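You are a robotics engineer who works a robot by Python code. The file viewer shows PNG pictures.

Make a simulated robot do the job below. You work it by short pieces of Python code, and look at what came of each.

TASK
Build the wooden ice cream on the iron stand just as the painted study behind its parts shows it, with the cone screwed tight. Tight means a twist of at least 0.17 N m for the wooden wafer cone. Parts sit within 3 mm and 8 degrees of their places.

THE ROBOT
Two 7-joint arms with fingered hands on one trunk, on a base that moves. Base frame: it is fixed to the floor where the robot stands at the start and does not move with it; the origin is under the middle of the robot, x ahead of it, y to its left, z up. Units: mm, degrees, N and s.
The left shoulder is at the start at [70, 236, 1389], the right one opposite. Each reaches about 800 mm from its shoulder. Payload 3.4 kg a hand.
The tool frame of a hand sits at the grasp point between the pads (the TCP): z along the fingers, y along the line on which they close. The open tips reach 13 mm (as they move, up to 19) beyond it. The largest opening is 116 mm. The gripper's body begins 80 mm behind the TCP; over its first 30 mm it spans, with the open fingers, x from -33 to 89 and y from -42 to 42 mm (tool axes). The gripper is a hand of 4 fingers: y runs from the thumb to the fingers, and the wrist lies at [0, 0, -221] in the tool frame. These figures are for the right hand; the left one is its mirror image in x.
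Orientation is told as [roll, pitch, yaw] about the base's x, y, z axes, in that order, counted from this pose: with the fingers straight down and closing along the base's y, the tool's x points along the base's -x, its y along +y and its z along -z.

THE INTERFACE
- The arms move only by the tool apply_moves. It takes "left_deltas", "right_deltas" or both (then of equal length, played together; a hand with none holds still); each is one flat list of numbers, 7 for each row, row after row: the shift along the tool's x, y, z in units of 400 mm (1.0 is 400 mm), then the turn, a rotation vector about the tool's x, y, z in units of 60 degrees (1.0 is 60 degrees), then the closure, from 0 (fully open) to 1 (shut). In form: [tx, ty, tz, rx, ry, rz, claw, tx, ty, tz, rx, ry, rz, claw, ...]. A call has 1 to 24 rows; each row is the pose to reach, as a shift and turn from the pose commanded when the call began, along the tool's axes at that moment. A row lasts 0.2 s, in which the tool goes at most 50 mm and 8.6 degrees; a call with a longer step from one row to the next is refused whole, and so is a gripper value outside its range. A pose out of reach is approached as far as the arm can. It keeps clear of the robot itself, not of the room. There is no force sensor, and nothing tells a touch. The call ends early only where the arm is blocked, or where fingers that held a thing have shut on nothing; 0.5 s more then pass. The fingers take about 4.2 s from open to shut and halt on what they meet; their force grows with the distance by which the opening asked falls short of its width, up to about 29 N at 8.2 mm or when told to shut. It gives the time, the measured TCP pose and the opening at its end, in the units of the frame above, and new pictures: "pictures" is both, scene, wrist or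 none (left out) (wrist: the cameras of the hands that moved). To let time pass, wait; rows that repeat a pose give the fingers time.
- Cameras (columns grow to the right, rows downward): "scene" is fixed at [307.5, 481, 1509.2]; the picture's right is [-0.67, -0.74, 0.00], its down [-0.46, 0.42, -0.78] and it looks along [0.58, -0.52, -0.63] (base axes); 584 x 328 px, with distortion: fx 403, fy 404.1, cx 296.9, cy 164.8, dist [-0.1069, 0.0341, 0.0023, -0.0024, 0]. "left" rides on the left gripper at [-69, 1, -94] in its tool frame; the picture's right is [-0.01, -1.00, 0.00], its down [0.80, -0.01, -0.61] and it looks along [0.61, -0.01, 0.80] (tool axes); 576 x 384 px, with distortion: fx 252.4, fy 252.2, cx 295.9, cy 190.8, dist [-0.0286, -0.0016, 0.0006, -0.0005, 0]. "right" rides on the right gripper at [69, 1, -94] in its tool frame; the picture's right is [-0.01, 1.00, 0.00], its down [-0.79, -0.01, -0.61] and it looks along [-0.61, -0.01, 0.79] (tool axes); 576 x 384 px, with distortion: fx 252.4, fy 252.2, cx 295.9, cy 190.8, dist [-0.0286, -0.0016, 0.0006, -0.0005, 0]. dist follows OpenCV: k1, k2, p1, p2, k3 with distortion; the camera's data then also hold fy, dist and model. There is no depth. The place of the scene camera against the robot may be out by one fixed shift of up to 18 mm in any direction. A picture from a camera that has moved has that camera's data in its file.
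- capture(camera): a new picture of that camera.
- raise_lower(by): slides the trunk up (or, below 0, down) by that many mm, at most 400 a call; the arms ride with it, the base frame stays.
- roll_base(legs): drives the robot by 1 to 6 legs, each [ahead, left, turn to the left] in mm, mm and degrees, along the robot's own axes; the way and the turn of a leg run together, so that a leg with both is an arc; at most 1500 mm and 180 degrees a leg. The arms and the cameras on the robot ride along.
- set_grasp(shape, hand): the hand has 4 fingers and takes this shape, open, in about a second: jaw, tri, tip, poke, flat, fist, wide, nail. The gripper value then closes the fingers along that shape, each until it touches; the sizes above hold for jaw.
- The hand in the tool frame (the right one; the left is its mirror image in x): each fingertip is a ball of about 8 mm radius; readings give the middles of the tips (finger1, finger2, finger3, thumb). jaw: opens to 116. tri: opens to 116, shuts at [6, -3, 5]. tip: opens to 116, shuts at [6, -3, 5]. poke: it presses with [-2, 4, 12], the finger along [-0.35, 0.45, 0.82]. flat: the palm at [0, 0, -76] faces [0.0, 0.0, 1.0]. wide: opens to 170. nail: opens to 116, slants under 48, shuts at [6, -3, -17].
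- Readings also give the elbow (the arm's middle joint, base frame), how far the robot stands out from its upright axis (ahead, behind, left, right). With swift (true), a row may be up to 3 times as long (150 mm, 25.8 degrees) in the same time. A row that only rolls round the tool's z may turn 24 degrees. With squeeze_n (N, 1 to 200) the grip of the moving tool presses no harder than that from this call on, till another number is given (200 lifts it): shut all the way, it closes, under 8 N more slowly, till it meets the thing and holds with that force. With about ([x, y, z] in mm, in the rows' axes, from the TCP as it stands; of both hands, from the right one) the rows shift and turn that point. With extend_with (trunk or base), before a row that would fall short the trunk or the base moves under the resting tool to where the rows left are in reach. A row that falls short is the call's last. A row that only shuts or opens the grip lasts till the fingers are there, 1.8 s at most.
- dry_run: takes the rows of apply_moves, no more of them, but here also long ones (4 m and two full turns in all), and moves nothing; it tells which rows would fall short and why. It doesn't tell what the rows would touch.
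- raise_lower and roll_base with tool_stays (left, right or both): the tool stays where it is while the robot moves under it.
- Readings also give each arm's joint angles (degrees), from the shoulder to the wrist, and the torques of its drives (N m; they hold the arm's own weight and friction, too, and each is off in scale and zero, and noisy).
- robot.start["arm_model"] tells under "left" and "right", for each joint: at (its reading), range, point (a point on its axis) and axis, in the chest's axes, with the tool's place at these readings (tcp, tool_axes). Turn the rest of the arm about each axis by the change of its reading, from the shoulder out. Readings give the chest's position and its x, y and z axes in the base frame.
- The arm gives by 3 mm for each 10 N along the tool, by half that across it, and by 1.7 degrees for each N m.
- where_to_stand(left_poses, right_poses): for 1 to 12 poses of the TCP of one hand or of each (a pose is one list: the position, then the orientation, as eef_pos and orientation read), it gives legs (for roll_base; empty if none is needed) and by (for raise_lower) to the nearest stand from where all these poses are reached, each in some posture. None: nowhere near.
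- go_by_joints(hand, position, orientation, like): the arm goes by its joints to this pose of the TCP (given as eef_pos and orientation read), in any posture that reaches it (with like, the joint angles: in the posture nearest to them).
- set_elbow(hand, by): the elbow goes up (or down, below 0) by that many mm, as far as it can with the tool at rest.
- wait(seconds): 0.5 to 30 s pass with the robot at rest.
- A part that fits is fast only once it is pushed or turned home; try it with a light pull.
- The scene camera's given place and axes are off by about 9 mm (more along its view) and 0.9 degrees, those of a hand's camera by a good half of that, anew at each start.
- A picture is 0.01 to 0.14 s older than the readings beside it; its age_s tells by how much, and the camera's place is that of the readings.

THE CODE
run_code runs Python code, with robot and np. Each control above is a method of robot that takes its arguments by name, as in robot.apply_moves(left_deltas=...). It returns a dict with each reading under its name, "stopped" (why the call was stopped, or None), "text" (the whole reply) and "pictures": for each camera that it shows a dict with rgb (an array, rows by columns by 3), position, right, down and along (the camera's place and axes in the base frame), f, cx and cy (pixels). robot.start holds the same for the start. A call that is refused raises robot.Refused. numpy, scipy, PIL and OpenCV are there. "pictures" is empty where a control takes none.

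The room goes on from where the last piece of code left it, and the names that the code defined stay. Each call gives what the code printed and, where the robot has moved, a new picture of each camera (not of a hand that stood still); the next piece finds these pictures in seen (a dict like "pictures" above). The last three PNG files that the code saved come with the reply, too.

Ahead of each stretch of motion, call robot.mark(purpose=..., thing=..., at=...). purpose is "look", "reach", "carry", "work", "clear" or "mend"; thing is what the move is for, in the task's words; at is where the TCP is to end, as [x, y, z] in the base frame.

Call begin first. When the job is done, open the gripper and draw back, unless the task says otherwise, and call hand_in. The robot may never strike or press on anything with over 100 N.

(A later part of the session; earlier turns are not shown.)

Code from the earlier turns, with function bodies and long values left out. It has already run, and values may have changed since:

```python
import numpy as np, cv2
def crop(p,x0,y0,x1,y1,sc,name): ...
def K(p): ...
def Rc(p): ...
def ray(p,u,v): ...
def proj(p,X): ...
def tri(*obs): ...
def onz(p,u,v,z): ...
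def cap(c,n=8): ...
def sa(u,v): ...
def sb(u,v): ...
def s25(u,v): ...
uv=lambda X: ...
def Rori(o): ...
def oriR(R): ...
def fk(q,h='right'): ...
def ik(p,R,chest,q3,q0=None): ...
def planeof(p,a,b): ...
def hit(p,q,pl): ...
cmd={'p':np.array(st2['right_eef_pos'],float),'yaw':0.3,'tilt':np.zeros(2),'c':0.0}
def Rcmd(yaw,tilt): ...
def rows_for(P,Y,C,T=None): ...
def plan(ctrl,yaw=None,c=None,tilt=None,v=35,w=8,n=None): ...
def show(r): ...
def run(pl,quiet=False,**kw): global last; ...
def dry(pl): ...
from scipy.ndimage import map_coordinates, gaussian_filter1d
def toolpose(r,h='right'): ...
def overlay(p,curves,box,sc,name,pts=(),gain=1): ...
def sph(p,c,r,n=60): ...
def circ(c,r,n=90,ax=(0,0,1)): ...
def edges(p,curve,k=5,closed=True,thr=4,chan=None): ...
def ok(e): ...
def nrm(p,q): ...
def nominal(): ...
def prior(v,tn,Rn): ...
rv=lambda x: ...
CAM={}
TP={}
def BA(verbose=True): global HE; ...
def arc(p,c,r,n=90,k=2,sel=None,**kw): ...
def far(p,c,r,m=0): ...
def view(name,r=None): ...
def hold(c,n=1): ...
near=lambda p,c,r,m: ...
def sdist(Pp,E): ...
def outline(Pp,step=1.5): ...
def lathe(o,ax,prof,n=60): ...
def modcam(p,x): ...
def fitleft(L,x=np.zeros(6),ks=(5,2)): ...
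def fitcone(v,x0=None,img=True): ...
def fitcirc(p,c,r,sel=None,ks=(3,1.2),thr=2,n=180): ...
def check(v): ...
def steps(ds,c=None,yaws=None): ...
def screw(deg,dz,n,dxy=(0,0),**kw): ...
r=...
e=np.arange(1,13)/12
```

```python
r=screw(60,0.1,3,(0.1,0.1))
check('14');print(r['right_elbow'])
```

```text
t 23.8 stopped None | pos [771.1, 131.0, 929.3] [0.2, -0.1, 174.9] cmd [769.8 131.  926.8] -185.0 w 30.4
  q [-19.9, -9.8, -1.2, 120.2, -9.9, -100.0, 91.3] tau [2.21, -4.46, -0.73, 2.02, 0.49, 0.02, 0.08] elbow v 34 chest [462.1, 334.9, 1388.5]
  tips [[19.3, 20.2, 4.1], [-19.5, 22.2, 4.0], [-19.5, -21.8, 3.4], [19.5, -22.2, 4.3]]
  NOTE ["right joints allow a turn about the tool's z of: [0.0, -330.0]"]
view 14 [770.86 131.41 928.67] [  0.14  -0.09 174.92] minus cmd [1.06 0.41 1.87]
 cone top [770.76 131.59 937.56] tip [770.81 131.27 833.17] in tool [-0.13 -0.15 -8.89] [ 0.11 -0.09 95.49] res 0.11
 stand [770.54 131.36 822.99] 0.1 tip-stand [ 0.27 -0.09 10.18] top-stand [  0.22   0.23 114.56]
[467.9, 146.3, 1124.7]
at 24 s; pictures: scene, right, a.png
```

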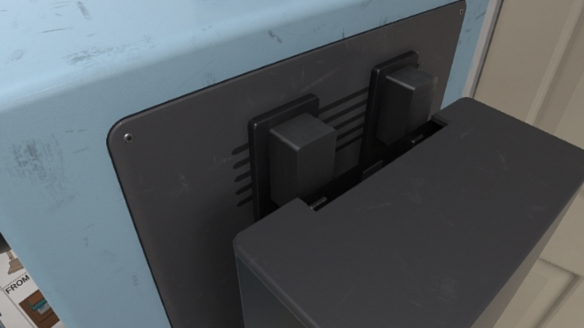

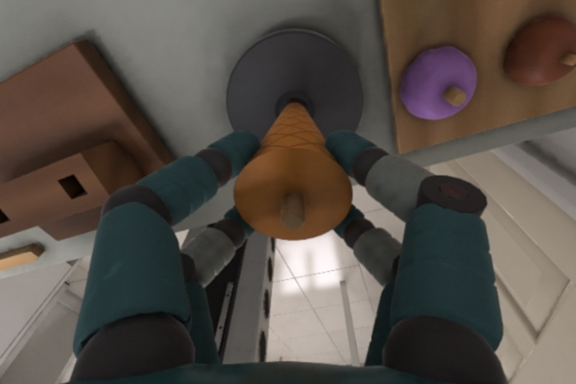

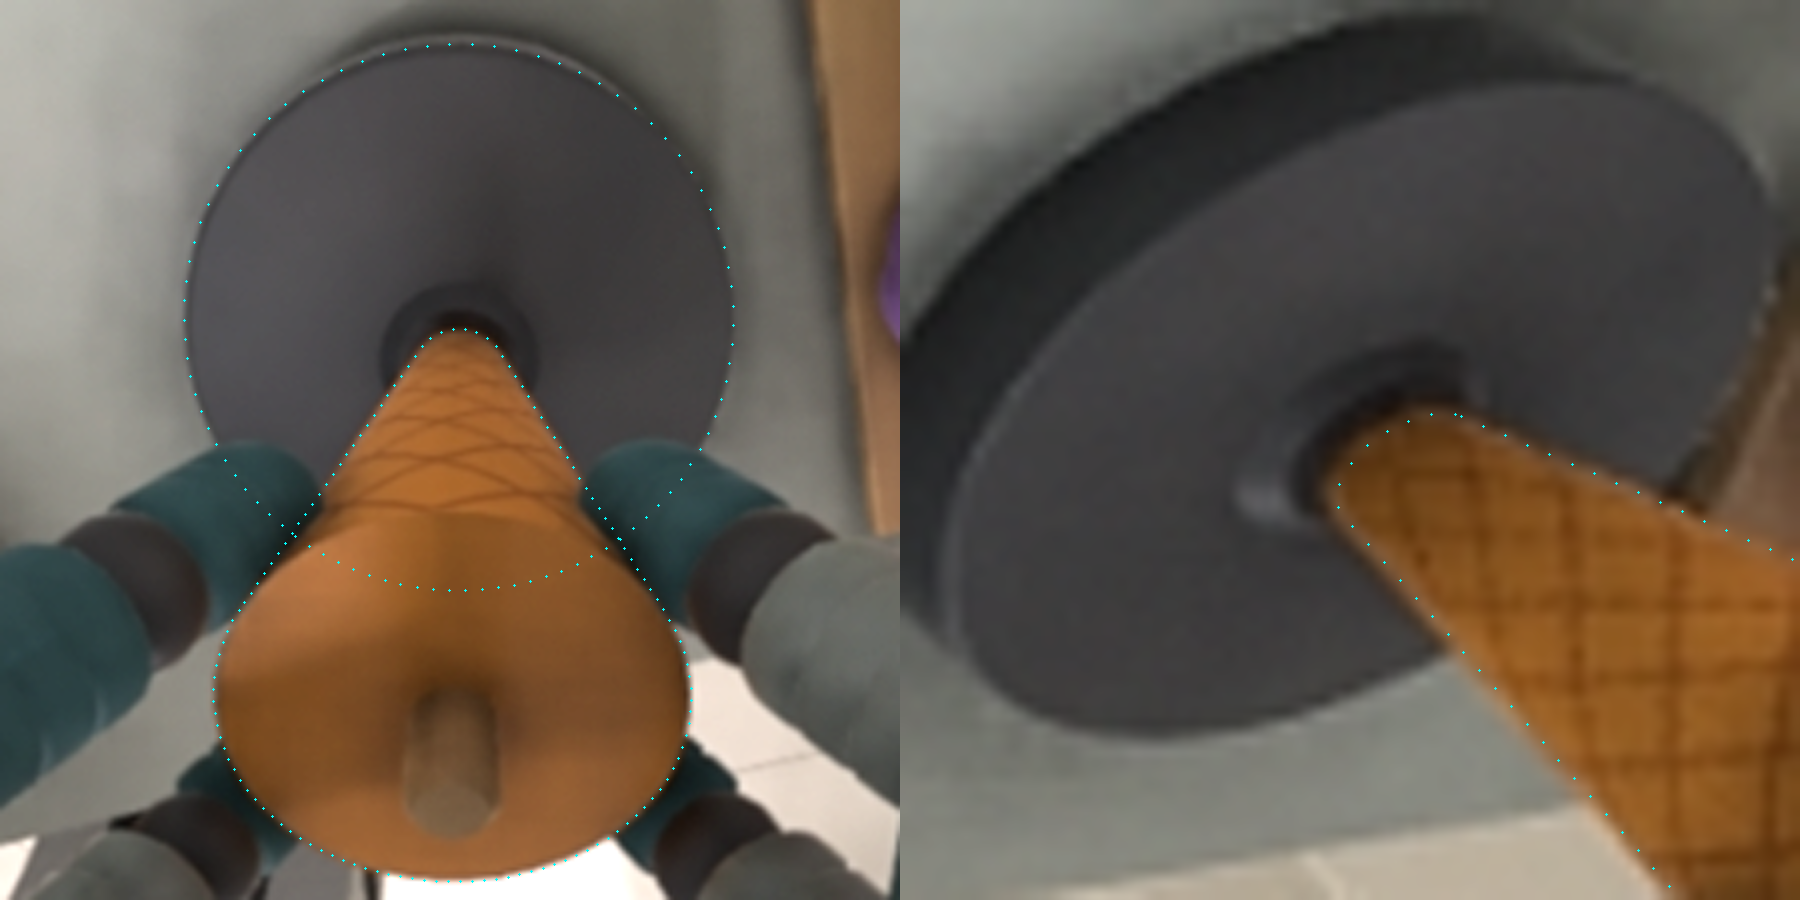

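```python
r=screw(63,0.2,3)
check('15');print(r['right_elbow'])
```

```text
t 25.1 stopped None | pos [770.7, 130.9, 929.0] [0.2, 0.2, 112.0] cmd [769.8 131.  926.6] -248.0 w 30.4
  q [-19.9, -9.8, -1.2, 120.3, -10.0, -100.1, 154.2] tau [2.24, -3.78, -1.23, 1.35, 0.52, -0.03, 0.05] elbow v 34 chest [461.1, 336.3, 1389.0]
  tips [[19.3, 20.2, 4.1], [-19.5, 22.2, 4.0], [-19.5, -21.8, 3.4], [19.5, -22.2, 4.3]]
  NOTE ["right joints allow a turn about the tool's z of: [0.0, -360.0]"]
view 15 [770.03 131.52 929.04] [  0.18   0.21 112.02] minus cmd [0.23 0.52 2.44]
 cone top [770.15 131.67 938.18] tip [770.09 131.15 833.79] in tool [-0.06 -0.14 -9.14] [ 0.02 -0.23 95.25] res 0.1
 stand [769.96 131.5  823.63] 0.1 tip-stand [ 0.13 -0.35 10.16] top-stand [  0.19   0.17 114.55]
[469.2, 146.6, 1125.4]
at 25 s; pictures: scene, right, a.png
```

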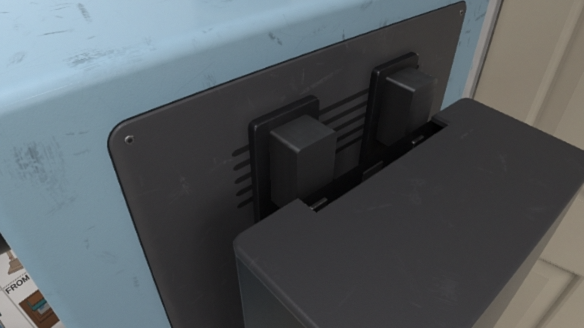

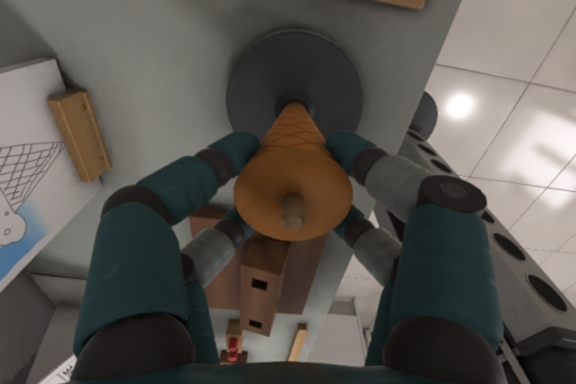

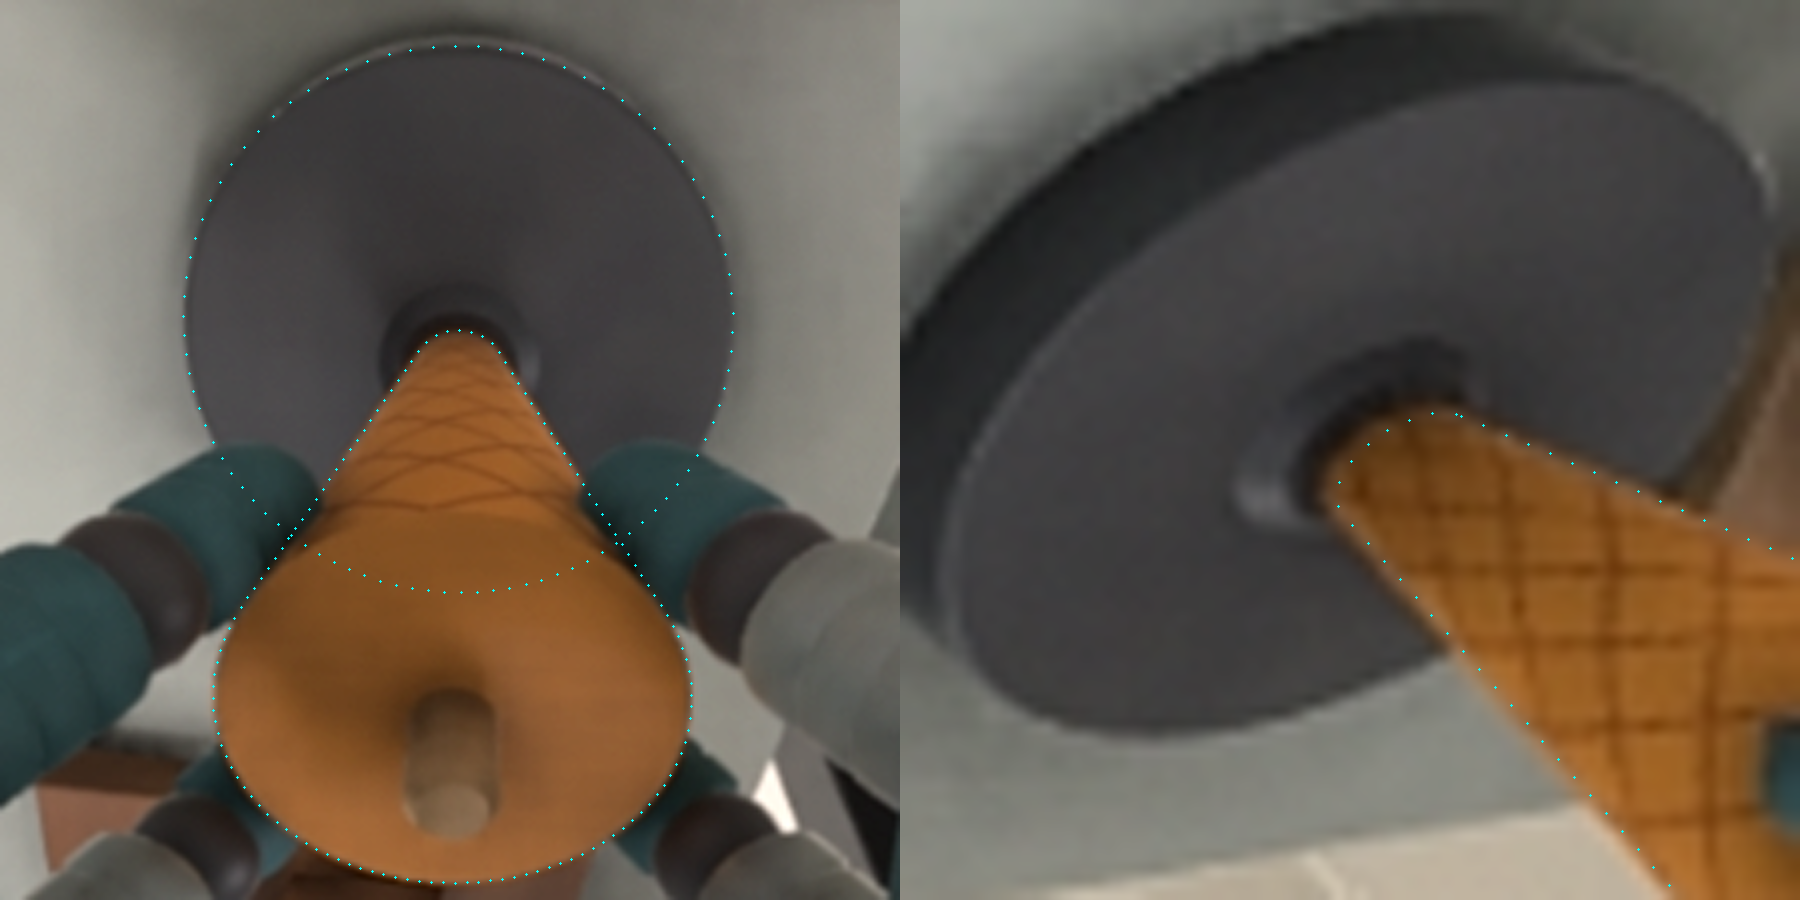

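```python
def regrip(yaw_to,p_to):
    n=int(np.ceil(abs(yaw_to-cmd['yaw'])/23.8));e=np.arange(1,n+1)/n
    P=[cmd['p']]+[cmd['p']+x*(np.array(p_to)-cmd['p']) for x in e];Y=[cmd['yaw']]+list(cmd['yaw']+e*(yaw_to-cmd['yaw']))
    return run((P,Y,[0.54]*(n+1),None))
r=regrip(105,[769.9,131.1,929.8])
check('16')
```

```text
t 29.7 stopped None | pos [769.8, 131.2, 930.5] [0.1, 0.2, 104.9] cmd [769.9 131.1 929.8] 105.0 w 53.7
  q [26.8, 57.7, -69.7, 120.9, 44.5, -77.0, -132.1] tau [9.39, 3.86, 2.86, 1.79, 0.2, 0.01, -0.02] elbow v -254 chest [462.1, 334.9, 1388.1]
  tips [[19.1, 35.0, 4.8], [-19.1, 34.7, 3.1], [-18.8, -34.3, 4.3], [18.8, -35.3, 4.2]]
  NOTE ["right joints allow a turn about the tool's z of: [360.0, -40.0]"]
view 16 [769.72 131.24 930.63] [  0.1    0.21 104.91] minus cmd [-0.18  0.14  0.83]
 cone top [770.32 131.11 937.96] tip [770.32 130.92 833.57] in tool [ 0.31 -0.54 -7.33] [ 0.11 -0.67 97.05] res 0.1
 stand [770.26 131.27 823.25] 0.11 tip-stand [ 0.07 -0.35 10.33] top-stand [  0.07  -0.16 114.71]
at 30 s; pictures: scene, right, a.png
```

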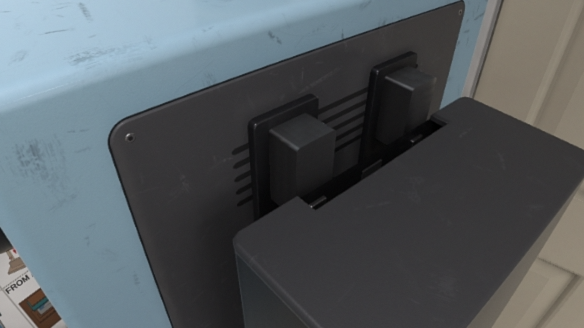

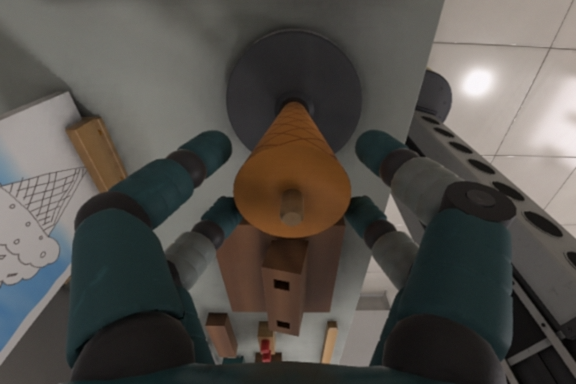

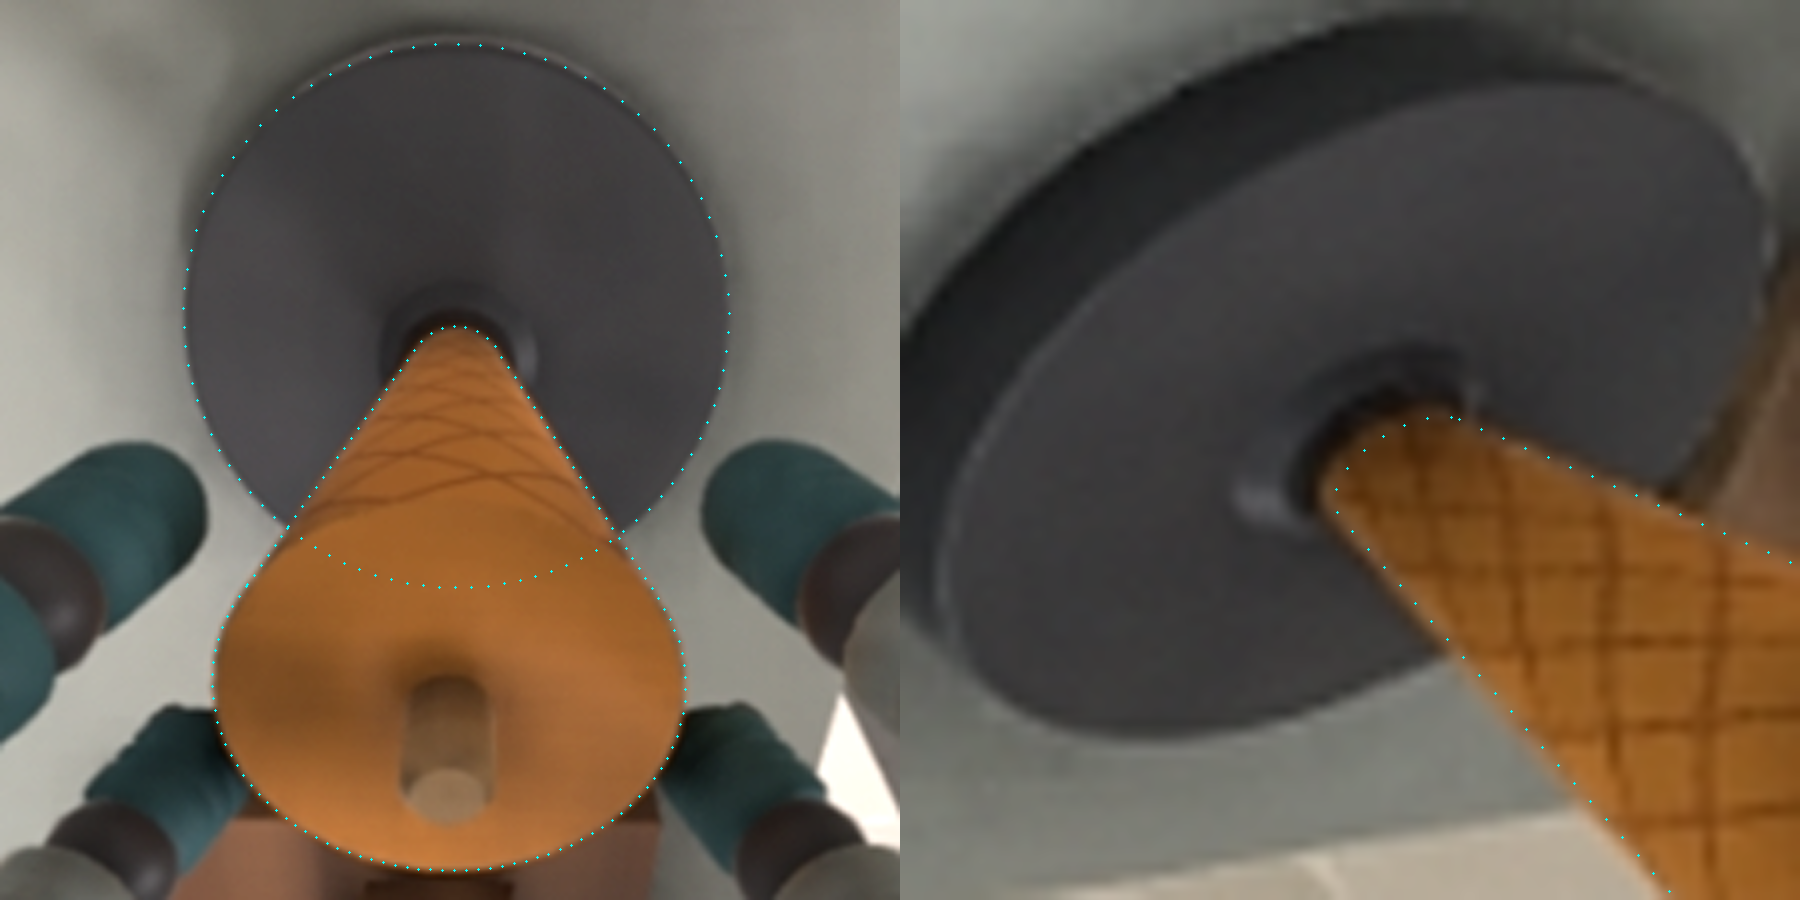

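```python
def phase(v,A,ax):
    p=CAM[v];t,R=TP[v];az=np.degrees(np.arctan2(*(p['position']-A)[[1,0]]))
    an=np.radians(az+np.linspace(-45,45,90,endpoint=False));zs=np.linspace(-6,-60,55)
    rr=np.interp(-zs,[0,104.4],[26.15,9.18])
    X=np.array([[A+ax*z+r_*np.array([np.cos(a),np.sin(a),0]) for a in an] for z,r_ in zip(zs,rr)])
    q=proj(p,X.reshape(-1,3));g=p['rgb'][...,0].astype(np.float32);g=g/cv2.GaussianBlur(g,(0,0),2)
    return map_coordinates(g,[q[:,1],q[:,0]],order=1).reshape(X.shape[:2])-1
def slip(a,b):
    fa=np.fft.fft(a,axis=1)[:,2];fb=np.fft.fft(b,axis=1)[:,2];return np.degrees(np.angle((fb*fa.conj()).sum()))/8
import io,contextlib
def tex(v):
    with contextlib.redirect_stdout(io.StringIO()): A,ax,_=fitcone(v)
    return phase(v,A,ax)
T10=tex('10');print([round(slip(T10,tex(v)),1) for v in('11','12','13','14','15','16')])
Tref=tex('16')
r=run(steps([[0,0,0],[0,0,-1.2],[0,0,-1.6],[0,0,-2]],c=1.0,yaws=[0,-8,-31,-54]),squeeze_n=12)
k=17
while True:
    check(str(k));sl=slip(Tref,tex(str(k)));print(' slip',round(sl,1));k+=1
    if r['right_joint torques'][6]>0.19 or abs(sl)>3 or r['stopped'] or cmd['yaw']<-200:break
    r=screw(47,0.13,2)
```

```text
[np.float32(0.2), np.float32(0.5), np.float32(-0.3), np.float32(0.6), np.float32(-0.3), np.float32(-5.4)]
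t 32.2 stopped None | pos [768.7, 132.3, 929.2] [0.2, 0.3, 50.8] cmd [769.9 131.1 927.8] 51.0 w 31.5
  q [18.9, 55.5, -60.7, 120.4, 42.6, -79.8, -81.8] tau [6.81, 3.75, 2.55, 1.16, 0.13, -0.08, 0.09] elbow v -247 chest [461.6, 335.4, 1388.2]
  tips [[19.0, 22.3, 4.0], [-18.7, 21.9, 4.1], [-19.0, -23.2, 4.3], [18.8, -23.5, 4.6]]
  NOTE ["right joints allow a turn about the tool's z of: [300.0, -100.0]"]
view 17 [768.91 132.01 928.82] [ 0.18  0.25 50.87] minus cmd [-0.99  0.91  1.02]
 cone top [769.01 131.43 937.21] tip [768.64 131.21 832.83] in tool [ 0.43 -0.42 -8.39] [ 0.37 -0.6  96.  ] res 0.1
 stand [768.87 131.48 822.77] 0.1 tip-stand [-0.22 -0.27 10.06] top-stand [  0.14  -0.05 114.45]
 slip 0.9
t 33.2 stopped None | pos [769.0, 132.5, 929.1] [0.0, 0.2, 3.9] cmd [769.9  131.1  927.67] 4.0 w 31.2
  q [11.4, 52.6, -52.3, 120.5, 39.7, -82.9, -38.4] tau [5.47, 3.08, 2.16, 0.99, 0.36, -0.11, 0.05] elbow v -238 chest [462.3, 335.2, 1388.1]
  tips [[19.0, 22.3, 4.0], [-18.7, 21.6, 4.5], [-19.0, -23.2, 4.3], [18.8, -23.5, 4.6]]
  NOTE ["right joints allow a turn about the tool's z of: [250.0, -140.0]"]
view 18 [769.5  131.94 929.27] [0.01 0.24 3.92] minus cmd [-0.4   0.84  1.6 ]
 cone top [769.06 131.27 937.64] tip [768.8  131.56 833.25] in tool [ 0.52 -0.64 -8.36] [ 0.33 -0.34 96.02] res 0.1
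 stand [769.11 131.63 823.37] 0.09 tip-stand [-0.32 -0.06  9.89] top-stand [ -0.05  -0.36 114.27]
 slip 1.8
t 34.2 stopped None | pos [770.3, 131.5, 929.2] [0.0, 0.0, -43.1] cmd [769.9  131.1  927.54] -43.0 w 31.1
  q [2.1, 47.0, -41.3, 120.3, 35.0, -87.1, 2.7] tau [4.68, 2.38, 1.5, 2.39, 0.49, -0.16, 0.0] elbow v -214 chest [461.5, 335.8, 1390.2]
  tips [[19.0, 22.3, 4.0], [-18.7, 22.0, 4.7], [-19.0, -23.2, 4.3], [18.8, -23.5, 4.6]]
  NOTE ["right joints allow a turn about the tool's z of: [210.0, -190.0]"]
view 19 [770.04 131.44 929.38] [ -0.01   0.03 -43.06] minus cmd [0.14 0.34 1.84]
 cone top [769.29 131.42 937.87] tip [769.24 131.65 833.48] in tool [ 0.54 -0.52 -8.48] [ 0.67 -0.37 95.9 ] res 0.1
 stand [769.49 131.56 823.56] 0.1 tip-stand [-0.25  0.08  9.93] top-stand [ -0.2   -0.15 114.31]
 slip 2.1
t 35.2 stopped None | pos [770.1, 131.0, 928.9] [-0.3, 0.0, -90.2] cmd [769.9  131.1  927.41] -90.0 w 30.7
  q [-5.7, 38.9, -31.2, 120.1, 29.0, -92.2, 42.0] tau [2.62, 1.35, 0.81, 2.32, 0.67, -0.04, 0.08] elbow v -181 chest [461.6, 335.5, 1390.3]
  tips [[19.0, 22.3, 4.0], [-18.7, 22.0, 4.7], [-19.0, -23.2, 4.3], [18.8, -23.5, 4.6]]
  NOTE ["right joints allow a turn about the tool's z of: [160.0, -240.0]"]
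view 20 [769.65 131.04 928.57] [ -0.34   0.   -90.22] minus cmd [-0.25 -0.06  1.16]
 cone top [769.14 131.24 936.98] tip [769.4  131.6  832.59] in tool [ 0.2  -0.56 -8.4 ] [ 0.55  0.33 95.98] res 0.16
 stand [769.42 131.34 822.98] 0.12 tip-stand [-0.02  0.26  9.61] top-stand [ -0.28  -0.09 114.  ]
 slip 2.3
t 36.2 stopped None | pos [770.8, 130.6, 929.3] [0.0, 0.0, -137.3] cmd [769.9  131.1  927.28] -137.0 w 30.7
  q [-12.9, 27.4, -21.1, 120.3, 19.9, -96.7, 78.1] tau [3.67, 0.62, 1.24, 2.87, 0.42, -0.06, 0.06] elbow v -133 chest [461.2, 335.8, 1390.3]
  tips [[19.0, 22.3, 4.0], [-18.7, 22.0, 4.7], [-19.0, -23.2, 4.3], [18.8, -23.5, 4.6]]
  NOTE ["right joints allow a turn about the tool's z of: [110.0, -290.0]"]
view 21 [769.89 130.6  929.3 ] [  -0.02   -0.05 -137.21] minus cmd [-0.01 -0.5   2.02]
 cone top [770.02 131.17 937.66] tip [770.14 131.22 833.28] in tool [ 0.47 -0.33 -8.36] [ 0.68 -0.26 96.02] res 0.1
 stand [770.01 131.07 823.86] 0.09 tip-stand [0.13 0.15 9.42] top-stand [  0.02   0.1  113.8 ]
 slip 1.3
t 37.3 stopped None | pos [770.5, 131.0, 928.8] [0.1, -0.2, 176.1] cmd [769.9  131.1  927.15] -184.0 w 32.1
  q [-17.3, 12.4, -12.2, 120.0, 7.8, -100.4, 110.9] tau [3.61, -1.8, -0.17, 2.88, 0.46, 0.32, 0.06] elbow v -65 chest [461.7, 335.9, 1388.7]
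  tips [[19.0, 22.3, 4.0], [-18.7, 22.0, 4.7], [-18.8, -22.3, 4.1], [18.9, -21.3, 3.0]]
  NOTE ["right joints allow a turn about the tool's z of: [60.0, -330.0]"]
view 22 [770.15 130.98 929.23] [  0.12  -0.22 176.08] minus cmd [ 0.25 -0.12  2.08]
 cone top [770.59 131.16 937.93] tip [771.   130.85 833.54] in tool [ 0.4  -0.19 -8.69] [ 1.22 -0.14 95.69] res 0.1
 stand [770.73 130.85 824.37] 0.1 tip-stand [0.27 0.   9.17] top-stand [ -0.14   0.31 113.55]
 slip 1.5
t 38.4 stopped None | pos [770.6, 131.7, 927.6] [0.3, -0.4, 128.9] cmd [769.9  131.1  927.02] -231.0 w 31.8
  q [-19.4, -3.6, -4.1, 120.1, -4.7, -101.2, 143.1] tau [3.69, -3.12, -1.05, 3.53, 0.5, 0.17, 0.06] elbow v 7 chest [461.8, 335.6, 1388.9]
  tips [[19.0, 22.3, 4.0], [-18.7, 22.0, 4.7], [-18.8, -22.3, 4.1], [19.1, -22.1, 4.4]]
  NOTE ["right joints allow a turn about the tool's z of: [20.0, -360.0]"]
view 23 [769.79 131.27 927.68] [  0.32  -0.38 128.92] minus cmd [-0.11  0.17  0.66]
 cone top [770.2  130.9  936.36] tip [770.09 130.5  831.98] in tool [ 0.48 -0.04 -8.69] [ 1.42 -0.27 95.7 ] res 0.11
 stand [769.79 130.72 822.74] 0.1 tip-stand [ 0.29 -0.22  9.23] top-stand [  0.41   0.19 113.62]
 slip 1.5
at 38 s; pictures: scene, right, a.png
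```

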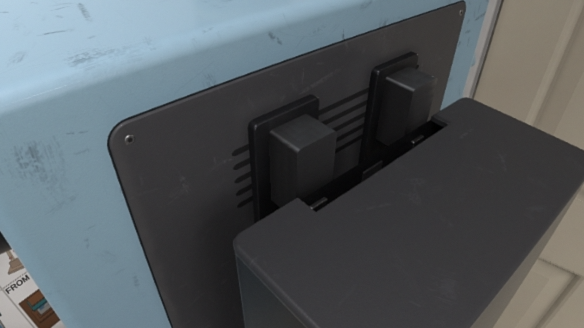

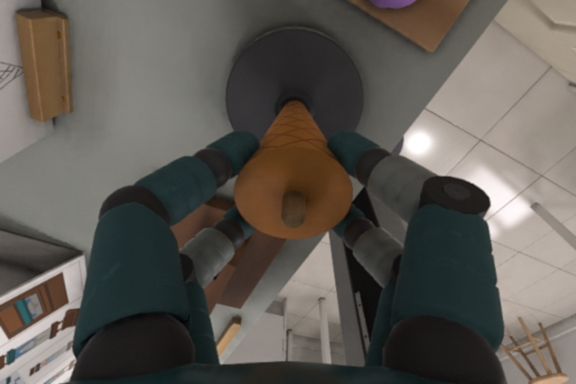

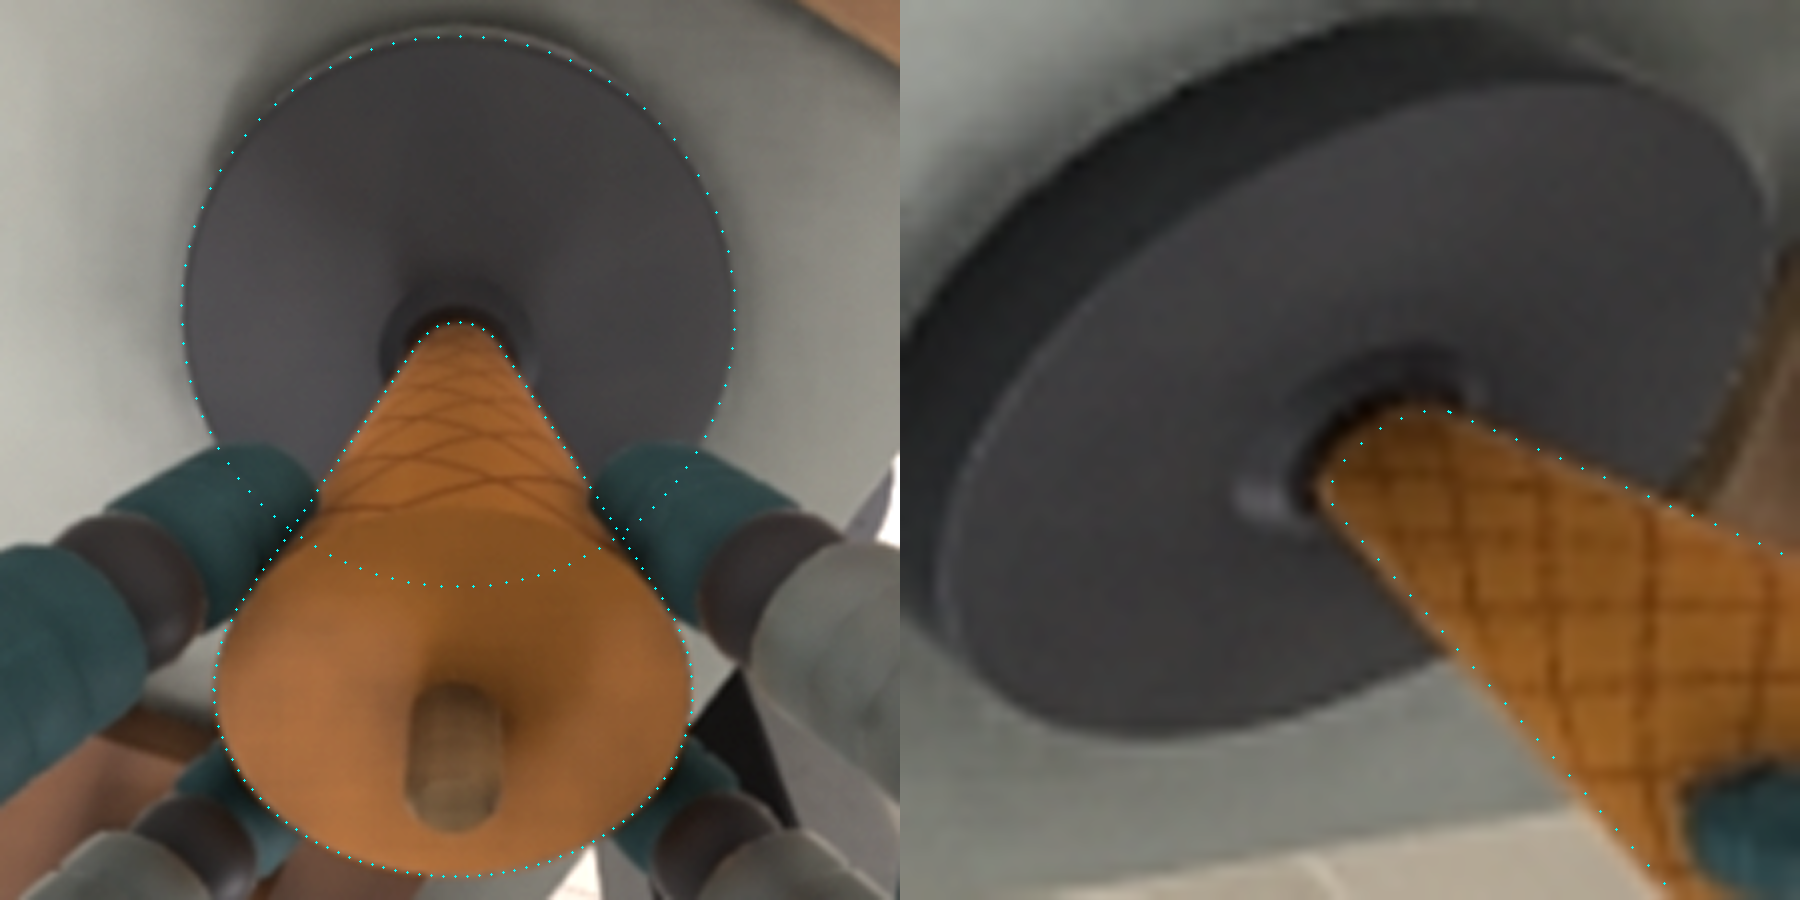

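```python
r=regrip(95,[770.0,131.1,928.8])
check(str(k));Tref=tex(str(k));k+=1
def stroke(sq=12):
    global k,r
    r=run(steps([[0,0,0],[0,0,-1.2],[0,0,-1.8],[0,0,-2.2]],c=1.0,yaws=[0,-6,-25,-45]),squeeze_n=sq)
    while True:
        check(str(k));sl=slip(Tref,tex(str(k)));print(' slip',round(sl,1));k+=1
        if r['right_joint torques'][6]>0.17 or abs(sl)>4 or r['stopped'] or cmd['yaw']<-200:break
        r=screw(47,0.13,2)
stroke()
```

```text
t 42.8 stopped None | pos [770.5, 130.6, 929.0] [0.0, 0.0, 95.0] cmd [770.  131.1 928.8] 95.0 w 53.3
  q [25.3, 57.4, -68.3, 120.6, 44.0, -77.1, -122.8] tau [9.62, 3.87, 2.72, 1.66, 0.22, 0.03, 0.05] elbow v -255 chest [463.4, 335.3, 1388.7]
  tips [[18.8, 35.0, 5.1], [-18.6, 35.3, 4.7], [-19.6, -34.2, 4.9], [19.0, -36.0, 5.0]]
  NOTE ["right joints allow a turn about the tool's z of: [350.0, -50.0]"]
view 24 [770.22 130.8  929.39] [-0.04  0.07 94.95] minus cmd [ 0.22 -0.3   0.59]
 cone top [770.43 130.88 936.96] tip [770.24 130.79 832.57] in tool [-0.04 -0.23 -7.56] [-0.1   0.04 96.82] res 0.1
 stand [770.31 131.2  823.35] 0.11 tip-stand [-0.07 -0.4   9.22] top-stand [  0.12  -0.32 113.61]
t 45.3 stopped None | pos [770.5, 131.7, 927.1] [0.3, 0.2, 50.1] cmd [770.  131.1 926.6] 50.0 w 30.5
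  q [18.7, 55.3, -60.7, 120.0, 42.4, -79.5, -81.1] tau [8.1, 2.35, 2.64, 2.82, 0.1, 0.38, 0.05] elbow v -246 chest [463.0, 334.8, 1388.7]
  tips [[19.2, 22.1, 3.9], [-18.8, 22.5, 3.7], [-19.7, -22.3, 3.8], [18.7, -21.0, 3.7]]
  NOTE ["right joints allow a turn about the tool's z of: [300.0, -100.0]"]
view 25 [770.55 131.67 927.12] [ 0.31  0.19 50.06] minus cmd [0.55 0.57 0.52]
 cone top [770.39 131.81 936.31] tip [770.   131.62 831.92] in tool [ 0.02  0.26 -9.19] [ 0.07 -0.13 95.2 ] res 0.11
 stand [770.28 131.91 822.7 ] 0.11 tip-stand [-0.28 -0.29  9.22] top-stand [  0.11  -0.1  113.61]
 slip 1.1
t 46.3 stopped None | pos [770.3, 132.0, 926.8] [-0.2, 0.2, 2.7] cmd [770.   131.1  926.47] 3.0 w 30.5
  q [11.2, 52.3, -52.2, 120.0, 39.4, -82.7, -37.4] tau [7.73, 3.03, 2.76, 2.5, 0.12, 0.49, 0.1] elbow v -234 chest [461.8, 334.0, 1388.9]
  tips [[19.2, 22.1, 3.9], [-19.8, 21.0, 4.6], [-19.7, -22.3, 3.8], [18.7, -21.0, 3.7]]
  NOTE ["right joints allow a turn about the tool's z of: [250.0, -150.0]"]
view 26 [769.53 131.18 926.88] [-0.17  0.16  2.74] minus cmd [-0.47  0.08  0.41]
 cone top [769.39 131.12 936.28] tip [769.22 131.25 831.89] in tool [ 0.17 -0.08 -9.4 ] [ 0.04  0.36 94.99] res 0.11
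 stand [769.6  131.24 822.64] 0.11 tip-stand [-0.38  0.01  9.25] top-stand [ -0.2   -0.12 113.64]
 slip 1.4
t 47.3 stopped None | pos [770.2, 132.1, 926.7] [0.0, -0.1, -44.1] cmd [770.   131.1  926.34] -44.0 w 30.6
  q [3.1, 47.7, -42.8, 120.2, 35.3, -86.5, 4.4] tau [5.95, 2.5, 2.26, 2.13, 0.34, 0.06, 0.06] elbow v -218 chest [463.3, 335.2, 1388.8]
  tips [[19.2, 22.1, 3.9], [-19.2, 23.1, 3.4], [-19.7, -22.3, 3.8], [19.0, -21.2, 4.7]]
  NOTE ["right joints allow a turn about the tool's z of: [210.0, -190.0]"]
view 27 [769.97 131.65 927.41] [ -0.09  -0.1  -44.03] minus cmd [-0.03  0.55  1.07]
 cone top [770.07 131.66 936.76] tip [770.16 131.72 832.38] in tool [-0.08  0.07 -9.35] [ 0.07  0.34 95.04] res 0.1
 stand [770.44 131.58 823.29] 0.1 tip-stand [-0.28  0.14  9.08] top-stand [ -0.38   0.08 113.47]
 slip 2.7
t 48.4 stopped None | pos [770.4, 132.2, 926.8] [-0.2, 0.2, -90.8] cmd [770.   131.1  926.21] -91.0 w 29.8
  q [-5.7, 39.3, -31.4, 120.0, 29.3, -91.5, 42.8] tau [5.48, 1.67, 2.06, 3.05, 0.23, 0.04, 0.05] elbow v -183 chest [463.0, 335.3, 1388.9]
  tips [[19.2, 22.1, 3.9], [-19.2, 23.1, 3.4], [-19.7, -22.3, 3.8], [19.0, -21.2, 4.7]]
  NOTE ["right joints allow a turn about the tool's z of: [160.0, -240.0]"]
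view 28 [769.68 132.04 926.85] [ -0.23   0.18 -90.82] minus cmd [-0.32  0.94  0.64]
 cone top [769.66 131.68 935.81] tip [769.99 132.14 831.42] in tool [-0.33 -0.06 -8.96] [-0.19  0.68 95.42] res 0.18
 stand [770.03 131.86 822.68] 0.09 tip-stand [-0.04  0.27  8.74] top-stand [ -0.37  -0.18 113.13]
 slip 2.4
t 49.4 stopped None | pos [770.8, 131.7, 927.7] [0.1, -0.3, -138.1] cmd [770.   131.1  926.08] -138.0 w 30.3
  q [-12.6, 27.4, -21.5, 120.0, 19.8, -96.6, 79.4] tau [4.52, 1.27, 1.3, 2.73, 0.25, -0.03, 0.05] elbow v -131 chest [462.9, 335.6, 1388.9]
  tips [[19.2, 22.1, 3.9], [-19.2, 23.1, 3.4], [-19.7, -22.3, 3.8], [18.9, -21.1, 3.8]]
  NOTE ["right joints allow a turn about the tool's z of: [110.0, -290.0]"]
view 29 [770.79 131.56 926.96] [   0.08   -0.22 -138.13] minus cmd [0.79 0.46 0.88]
 cone top [771.17 131.18 936.28] tip [771.37 131.17 831.9 ] in tool [-0.01  0.54 -9.32] [ 0.54  0.55 95.06] res 0.09
 stand [771.27 130.92 823.71] 0.11 tip-stand [0.1  0.25 8.19] top-stand [ -0.1    0.26 112.58]
 slip 1.8
t 50.5 stopped None | pos [771.0, 131.5, 927.3] [0.2, -0.2, 175.0] cmd [770.   131.1  925.95] -185.0 w 30.8
  q [-17.3, 12.5, -12.3, 119.8, 7.9, -100.1, 112.3] tau [3.67, -0.31, 0.26, 3.28, 0.08, -0.13, 0.14] elbow v -65 chest [463.1, 335.7, 1388.9]
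  tips [[19.2, 22.1, 3.9], [-19.2, 23.1, 3.4], [-19.7, -22.3, 3.8], [18.9, -21.1, 3.8]]
  NOTE ["right joints allow a turn about the tool's z of: [60.0, -330.0]"]
view 30 [770.44 132.1  926.95] [  0.24  -0.19 175.  ] minus cmd [0.44 1.   1.  ]
 cone top [770.57 131.8  936.49] tip [770.64 131.5  832.11] in tool [ 0.12  0.33 -9.54] [ 0.58  0.18 94.85] res 0.1
 stand [770.35 131.55 823.71] 0.1 tip-stand [ 0.3  -0.05  8.39] top-stand [  0.22   0.25 112.78]
 slip 1.6
t 51.5 stopped None | pos [771.3, 131.3, 927.3] [0.0, -0.1, 127.9] cmd [770.   131.1  925.82] -232.0 w 29.8
  q [-19.7, -2.6, -4.6, 120.0, -4.0, -100.5, 145.0] tau [4.1, -2.58, -0.24, 2.5, 0.35, -0.14, 0.1] elbow v 4 chest [463.4, 335.1, 1387.6]
  tips [[19.2, 22.1, 3.9], [-19.2, 23.1, 3.4], [-19.7, -22.3, 3.8], [18.9, -21.1, 3.8]]
  NOTE ["right joints allow a turn about the tool's z of: [20.0, -360.0]"]
view 31 [770.6  131.14 926.89] [  0.01  -0.07 127.94] minus cmd [0.6  0.04 1.07]
 cone top [770.24 130.76 936.37] tip [770.16 130.64 831.98] in tool [ 0.07  0.51 -9.48] [ 0.23  0.64 94.91] res 0.1
 stand [769.86 130.94 823.58] 0.09 tip-stand [ 0.29 -0.3   8.41] top-stand [  0.38  -0.18 112.79]
 slip 1.3
at 52 s; pictures: scene, a.png
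```

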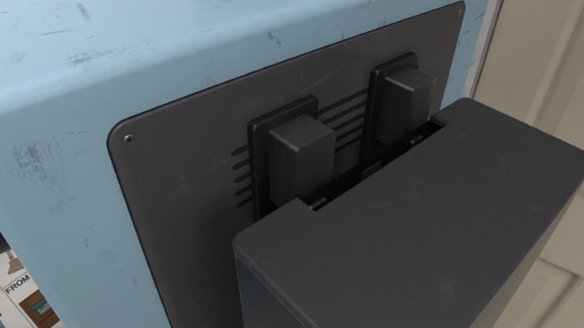

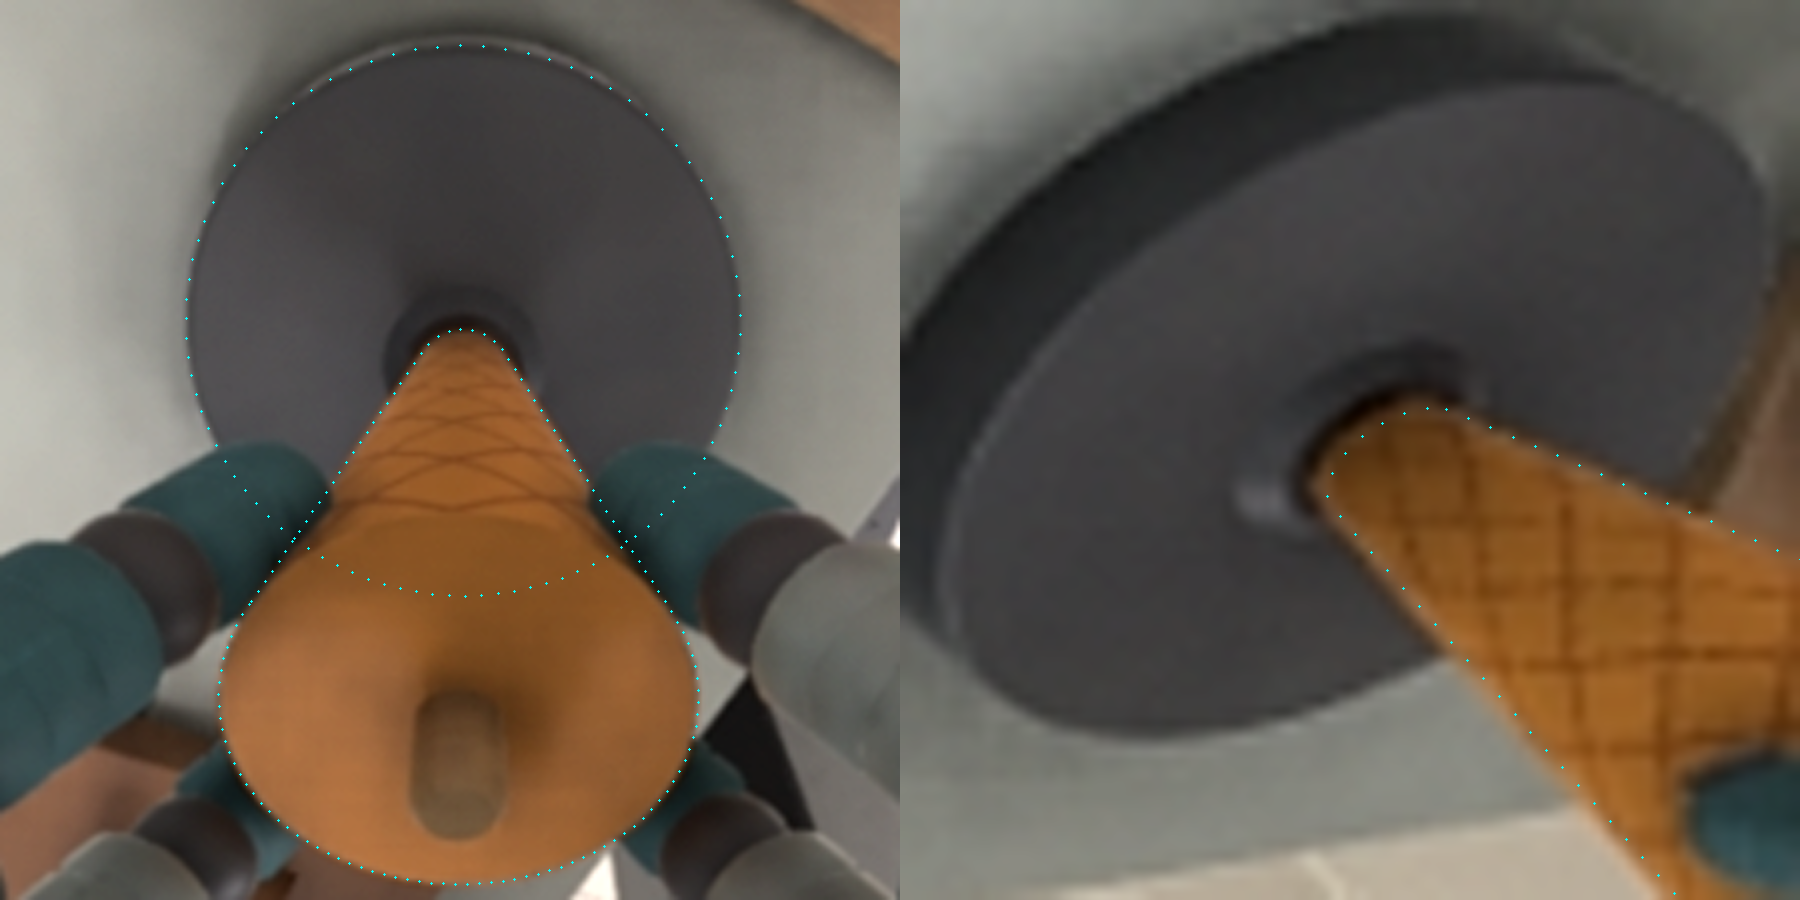

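```python
r=regrip(95,[770.0,131.1,928.2])
check(str(k));Tref=tex(str(k));k+=1
r=run(steps([[0,0,0],[0,0,-1.5],[0,0,-2.4],[0,0,-3.0]],c=1.0,yaws=[0,-6,-25,-45]),squeeze_n=12)
while True:
    check(str(k));sl=slip(Tref,tex(str(k)));print(' slip',round(sl,1));k+=1
    if r['right_joint torques'][6]>0.17 or abs(sl)>4 or r['stopped'] or cmd['yaw']<-30:break
    r=screw(23,0.1,1)
```

```text
t 55.8 stopped None | pos [771.0, 130.4, 928.5] [-0.1, 0.1, 94.9] cmd [770.  131.1 928.2] 95.0 w 53.8
  q [25.8, 57.4, -68.8, 120.4, 44.1, -76.7, -122.6] tau [9.23, 3.74, 2.94, 1.92, 0.15, 0.05, 0.01] elbow v -255 chest [462.6, 334.2, 1389.7]
  tips [[19.0, 35.2, 4.0], [-19.9, 34.8, 3.9], [-19.0, -35.3, 4.2], [18.3, -35.0, 5.1]]
  NOTE ["right joints allow a turn about the tool's z of: [350.0, -50.0]"]
view 32 [770.81 131.09 928.3 ] [-0.13  0.1  94.9 ] minus cmd [ 0.81 -0.01  0.1 ]
 cone top [770.05 130.94 935.43] tip [769.88 130.68 831.04] in tool [ 0.1   0.75 -7.13] [ 0.17  1.2  97.25] res 0.11
 stand [769.97 131.06 822.71] 0.12 tip-stand [-0.09 -0.38  8.33] top-stand [  0.08  -0.12 112.72]
t 58.3 stopped None | pos [770.5, 130.6, 927.5] [0.1, 0.0, 49.8] cmd [770.  131.1 925.2] 50.0 w 30.3
  q [19.1, 55.4, -61.3, 119.8, 42.4, -79.2, -80.7] tau [7.0, 1.93, 2.22, 1.05, 0.17, 0.37, 0.11] elbow v -247 chest [461.4, 334.8, 1389.6]
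  tips [[19.3, 21.9, 3.7], [-18.3, 23.1, 3.8], [-18.9, -22.1, 3.8], [18.4, -21.2, 3.5]]
  NOTE ["right joints allow a turn about the tool's z of: [300.0, -100.0]"]
view 33 [769.93 130.93 927.5 ] [ 0.08  0.01 49.83] minus cmd [-0.07 -0.17  2.3 ]
 cone top [769.68 131.1  936.17] tip [769.47 131.01 831.79] in tool [ 0.03  0.32 -8.67] [ 0.21  0.28 95.71] res 0.1
 stand [769.73 131.28 823.52] 0.11 tip-stand [-0.26 -0.27  8.27] top-stand [ -0.05  -0.17 112.65]
 slip 0.3
t 59.2 stopped None | pos [770.3, 130.6, 927.4] [0.1, 0.2, 26.9] cmd [770.  131.1 925.1] 27.0 w 30.4
  q [15.6, 54.2, -57.2, 119.7, 41.3, -80.7, -59.5] tau [6.96, 2.48, 2.43, 1.83, 0.21, 0.37, 0.07] elbow v -243 chest [461.5, 334.9, 1389.6]
  tips [[19.3, 21.9, 3.7], [-18.3, 23.1, 3.8], [-18.9, -22.1, 3.8], [18.4, -21.2, 3.5]]
  NOTE ["right joints allow a turn about the tool's z of: [280.0, -120.0]"]
view 34 [770.03 131.04 926.82] [ 0.11  0.25 26.86] minus cmd [ 0.03 -0.06  1.72]
 cone top [769.97 131.31 935.45] tip [769.54 131.12 831.06] in tool [-0.02  0.28 -8.63] [-0.01  0.12 95.76] res 0.1
 stand [769.9  131.28 822.79] 0.1 tip-stand [-0.37 -0.16  8.27] top-stand [  0.07   0.03 112.65]
 slip 0.1
t 59.9 stopped None | pos [770.2, 130.7, 927.3] [0.1, 0.3, 3.7] cmd [770.  131.1 925. ] 4.0 w 30.4
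  q [11.8, 52.6, -52.9, 119.8, 39.9, -82.2, -38.2] tau [6.8, 2.09, 2.35, 1.33, 0.24, 0.35, 0.06] elbow v -237 chest [461.5, 334.8, 1389.6]
  tips [[19.3, 21.9, 3.7], [-18.3, 23.1, 3.8], [-18.9, -22.1, 3.8], [18.9, -22.0, 4.5]]
  NOTE ["right joints allow a turn about the tool's z of: [260.0, -150.0]"]
view 35 [770.15 130.78 927.66] [0.09 0.25 3.73] minus cmd [ 0.15 -0.32  2.66]
 cone top [770.02 130.88 936.43] tip [769.73 131.14 832.04] in tool [ 0.17  0.12 -8.77] [-0.03  0.23 95.62] res 0.1
 stand [770.1  131.14 823.9 ] 0.11 tip-stand [-0.36  0.    8.14] top-stand [ -0.08  -0.26 112.53]
 slip 1.0
t 60.7 stopped None | pos [770.2, 130.9, 927.3] [0.0, 0.1, -19.1] cmd [770.  131.1 924.9] -19.0 w 30.5
  q [8.0, 50.7, -48.4, 119.8, 38.2, -83.9, -17.6] tau [6.2, 2.05, 2.29, 1.68, 0.21, 0.28, 0.04] elbow v -226 chest [461.4, 334.9, 1389.6]
  tips [[19.3, 21.9, 3.7], [-18.3, 23.1, 3.8], [-18.9, -22.1, 3.8], [18.9, -22.0, 4.5]]
  NOTE ["right joints allow a turn about the tool's z of: [230.0, -170.0]"]
view 36 [769.88 131.62 927.22] [  0.01   0.15 -19.11] minus cmd [-0.12  0.52  2.32]
 cone top [769.92 131.74 935.92] tip [769.85 131.86 831.53] in tool [ 0.03  0.13 -8.7 ] [-0.14  0.19 95.69] res 0.1
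 stand [770.17 131.77 823.47] 0.1 tip-stand [-0.33  0.09  8.07] top-stand [ -0.25  -0.03 112.45]
 slip 0.7
t 61.5 stopped None | pos [770.3, 131.0, 927.1] [-0.1, 0.3, -42.4] cmd [770.  131.1 924.8] -42.0 w 30.8
  q [3.0, 47.5, -42.4, 119.7, 35.7, -86.4, 2.2] tau [6.35, 2.05, 2.8, 1.63, 0.07, 0.28, 0.03] elbow v -217 chest [461.2, 335.2, 1389.4]
  tips [[19.3, 21.9, 3.7], [-18.3, 23.1, 3.8], [-18.9, -22.1, 3.8], [18.9, -22.0, 4.5]]
  NOTE ["right joints allow a turn about the tool's z of: [210.0, -190.0]"]
view 37 [770.05 131.44 926.93] [ -0.07   0.32 -42.29] minus cmd [0.05 0.34 2.13]
 cone top [770.1  131.51 935.67] tip [769.93 131.72 831.29] in tool [ 0.06  0.07 -8.74] [-0.26  0.24 95.64] res 0.11
 stand [770.14 131.55 823.19] 0.1 tip-stand [-0.21  0.17  8.1 ] top-stand [ -0.04  -0.04 112.49]
 slip 1.6
at 62 s; pictures: scene, right, a.png
```

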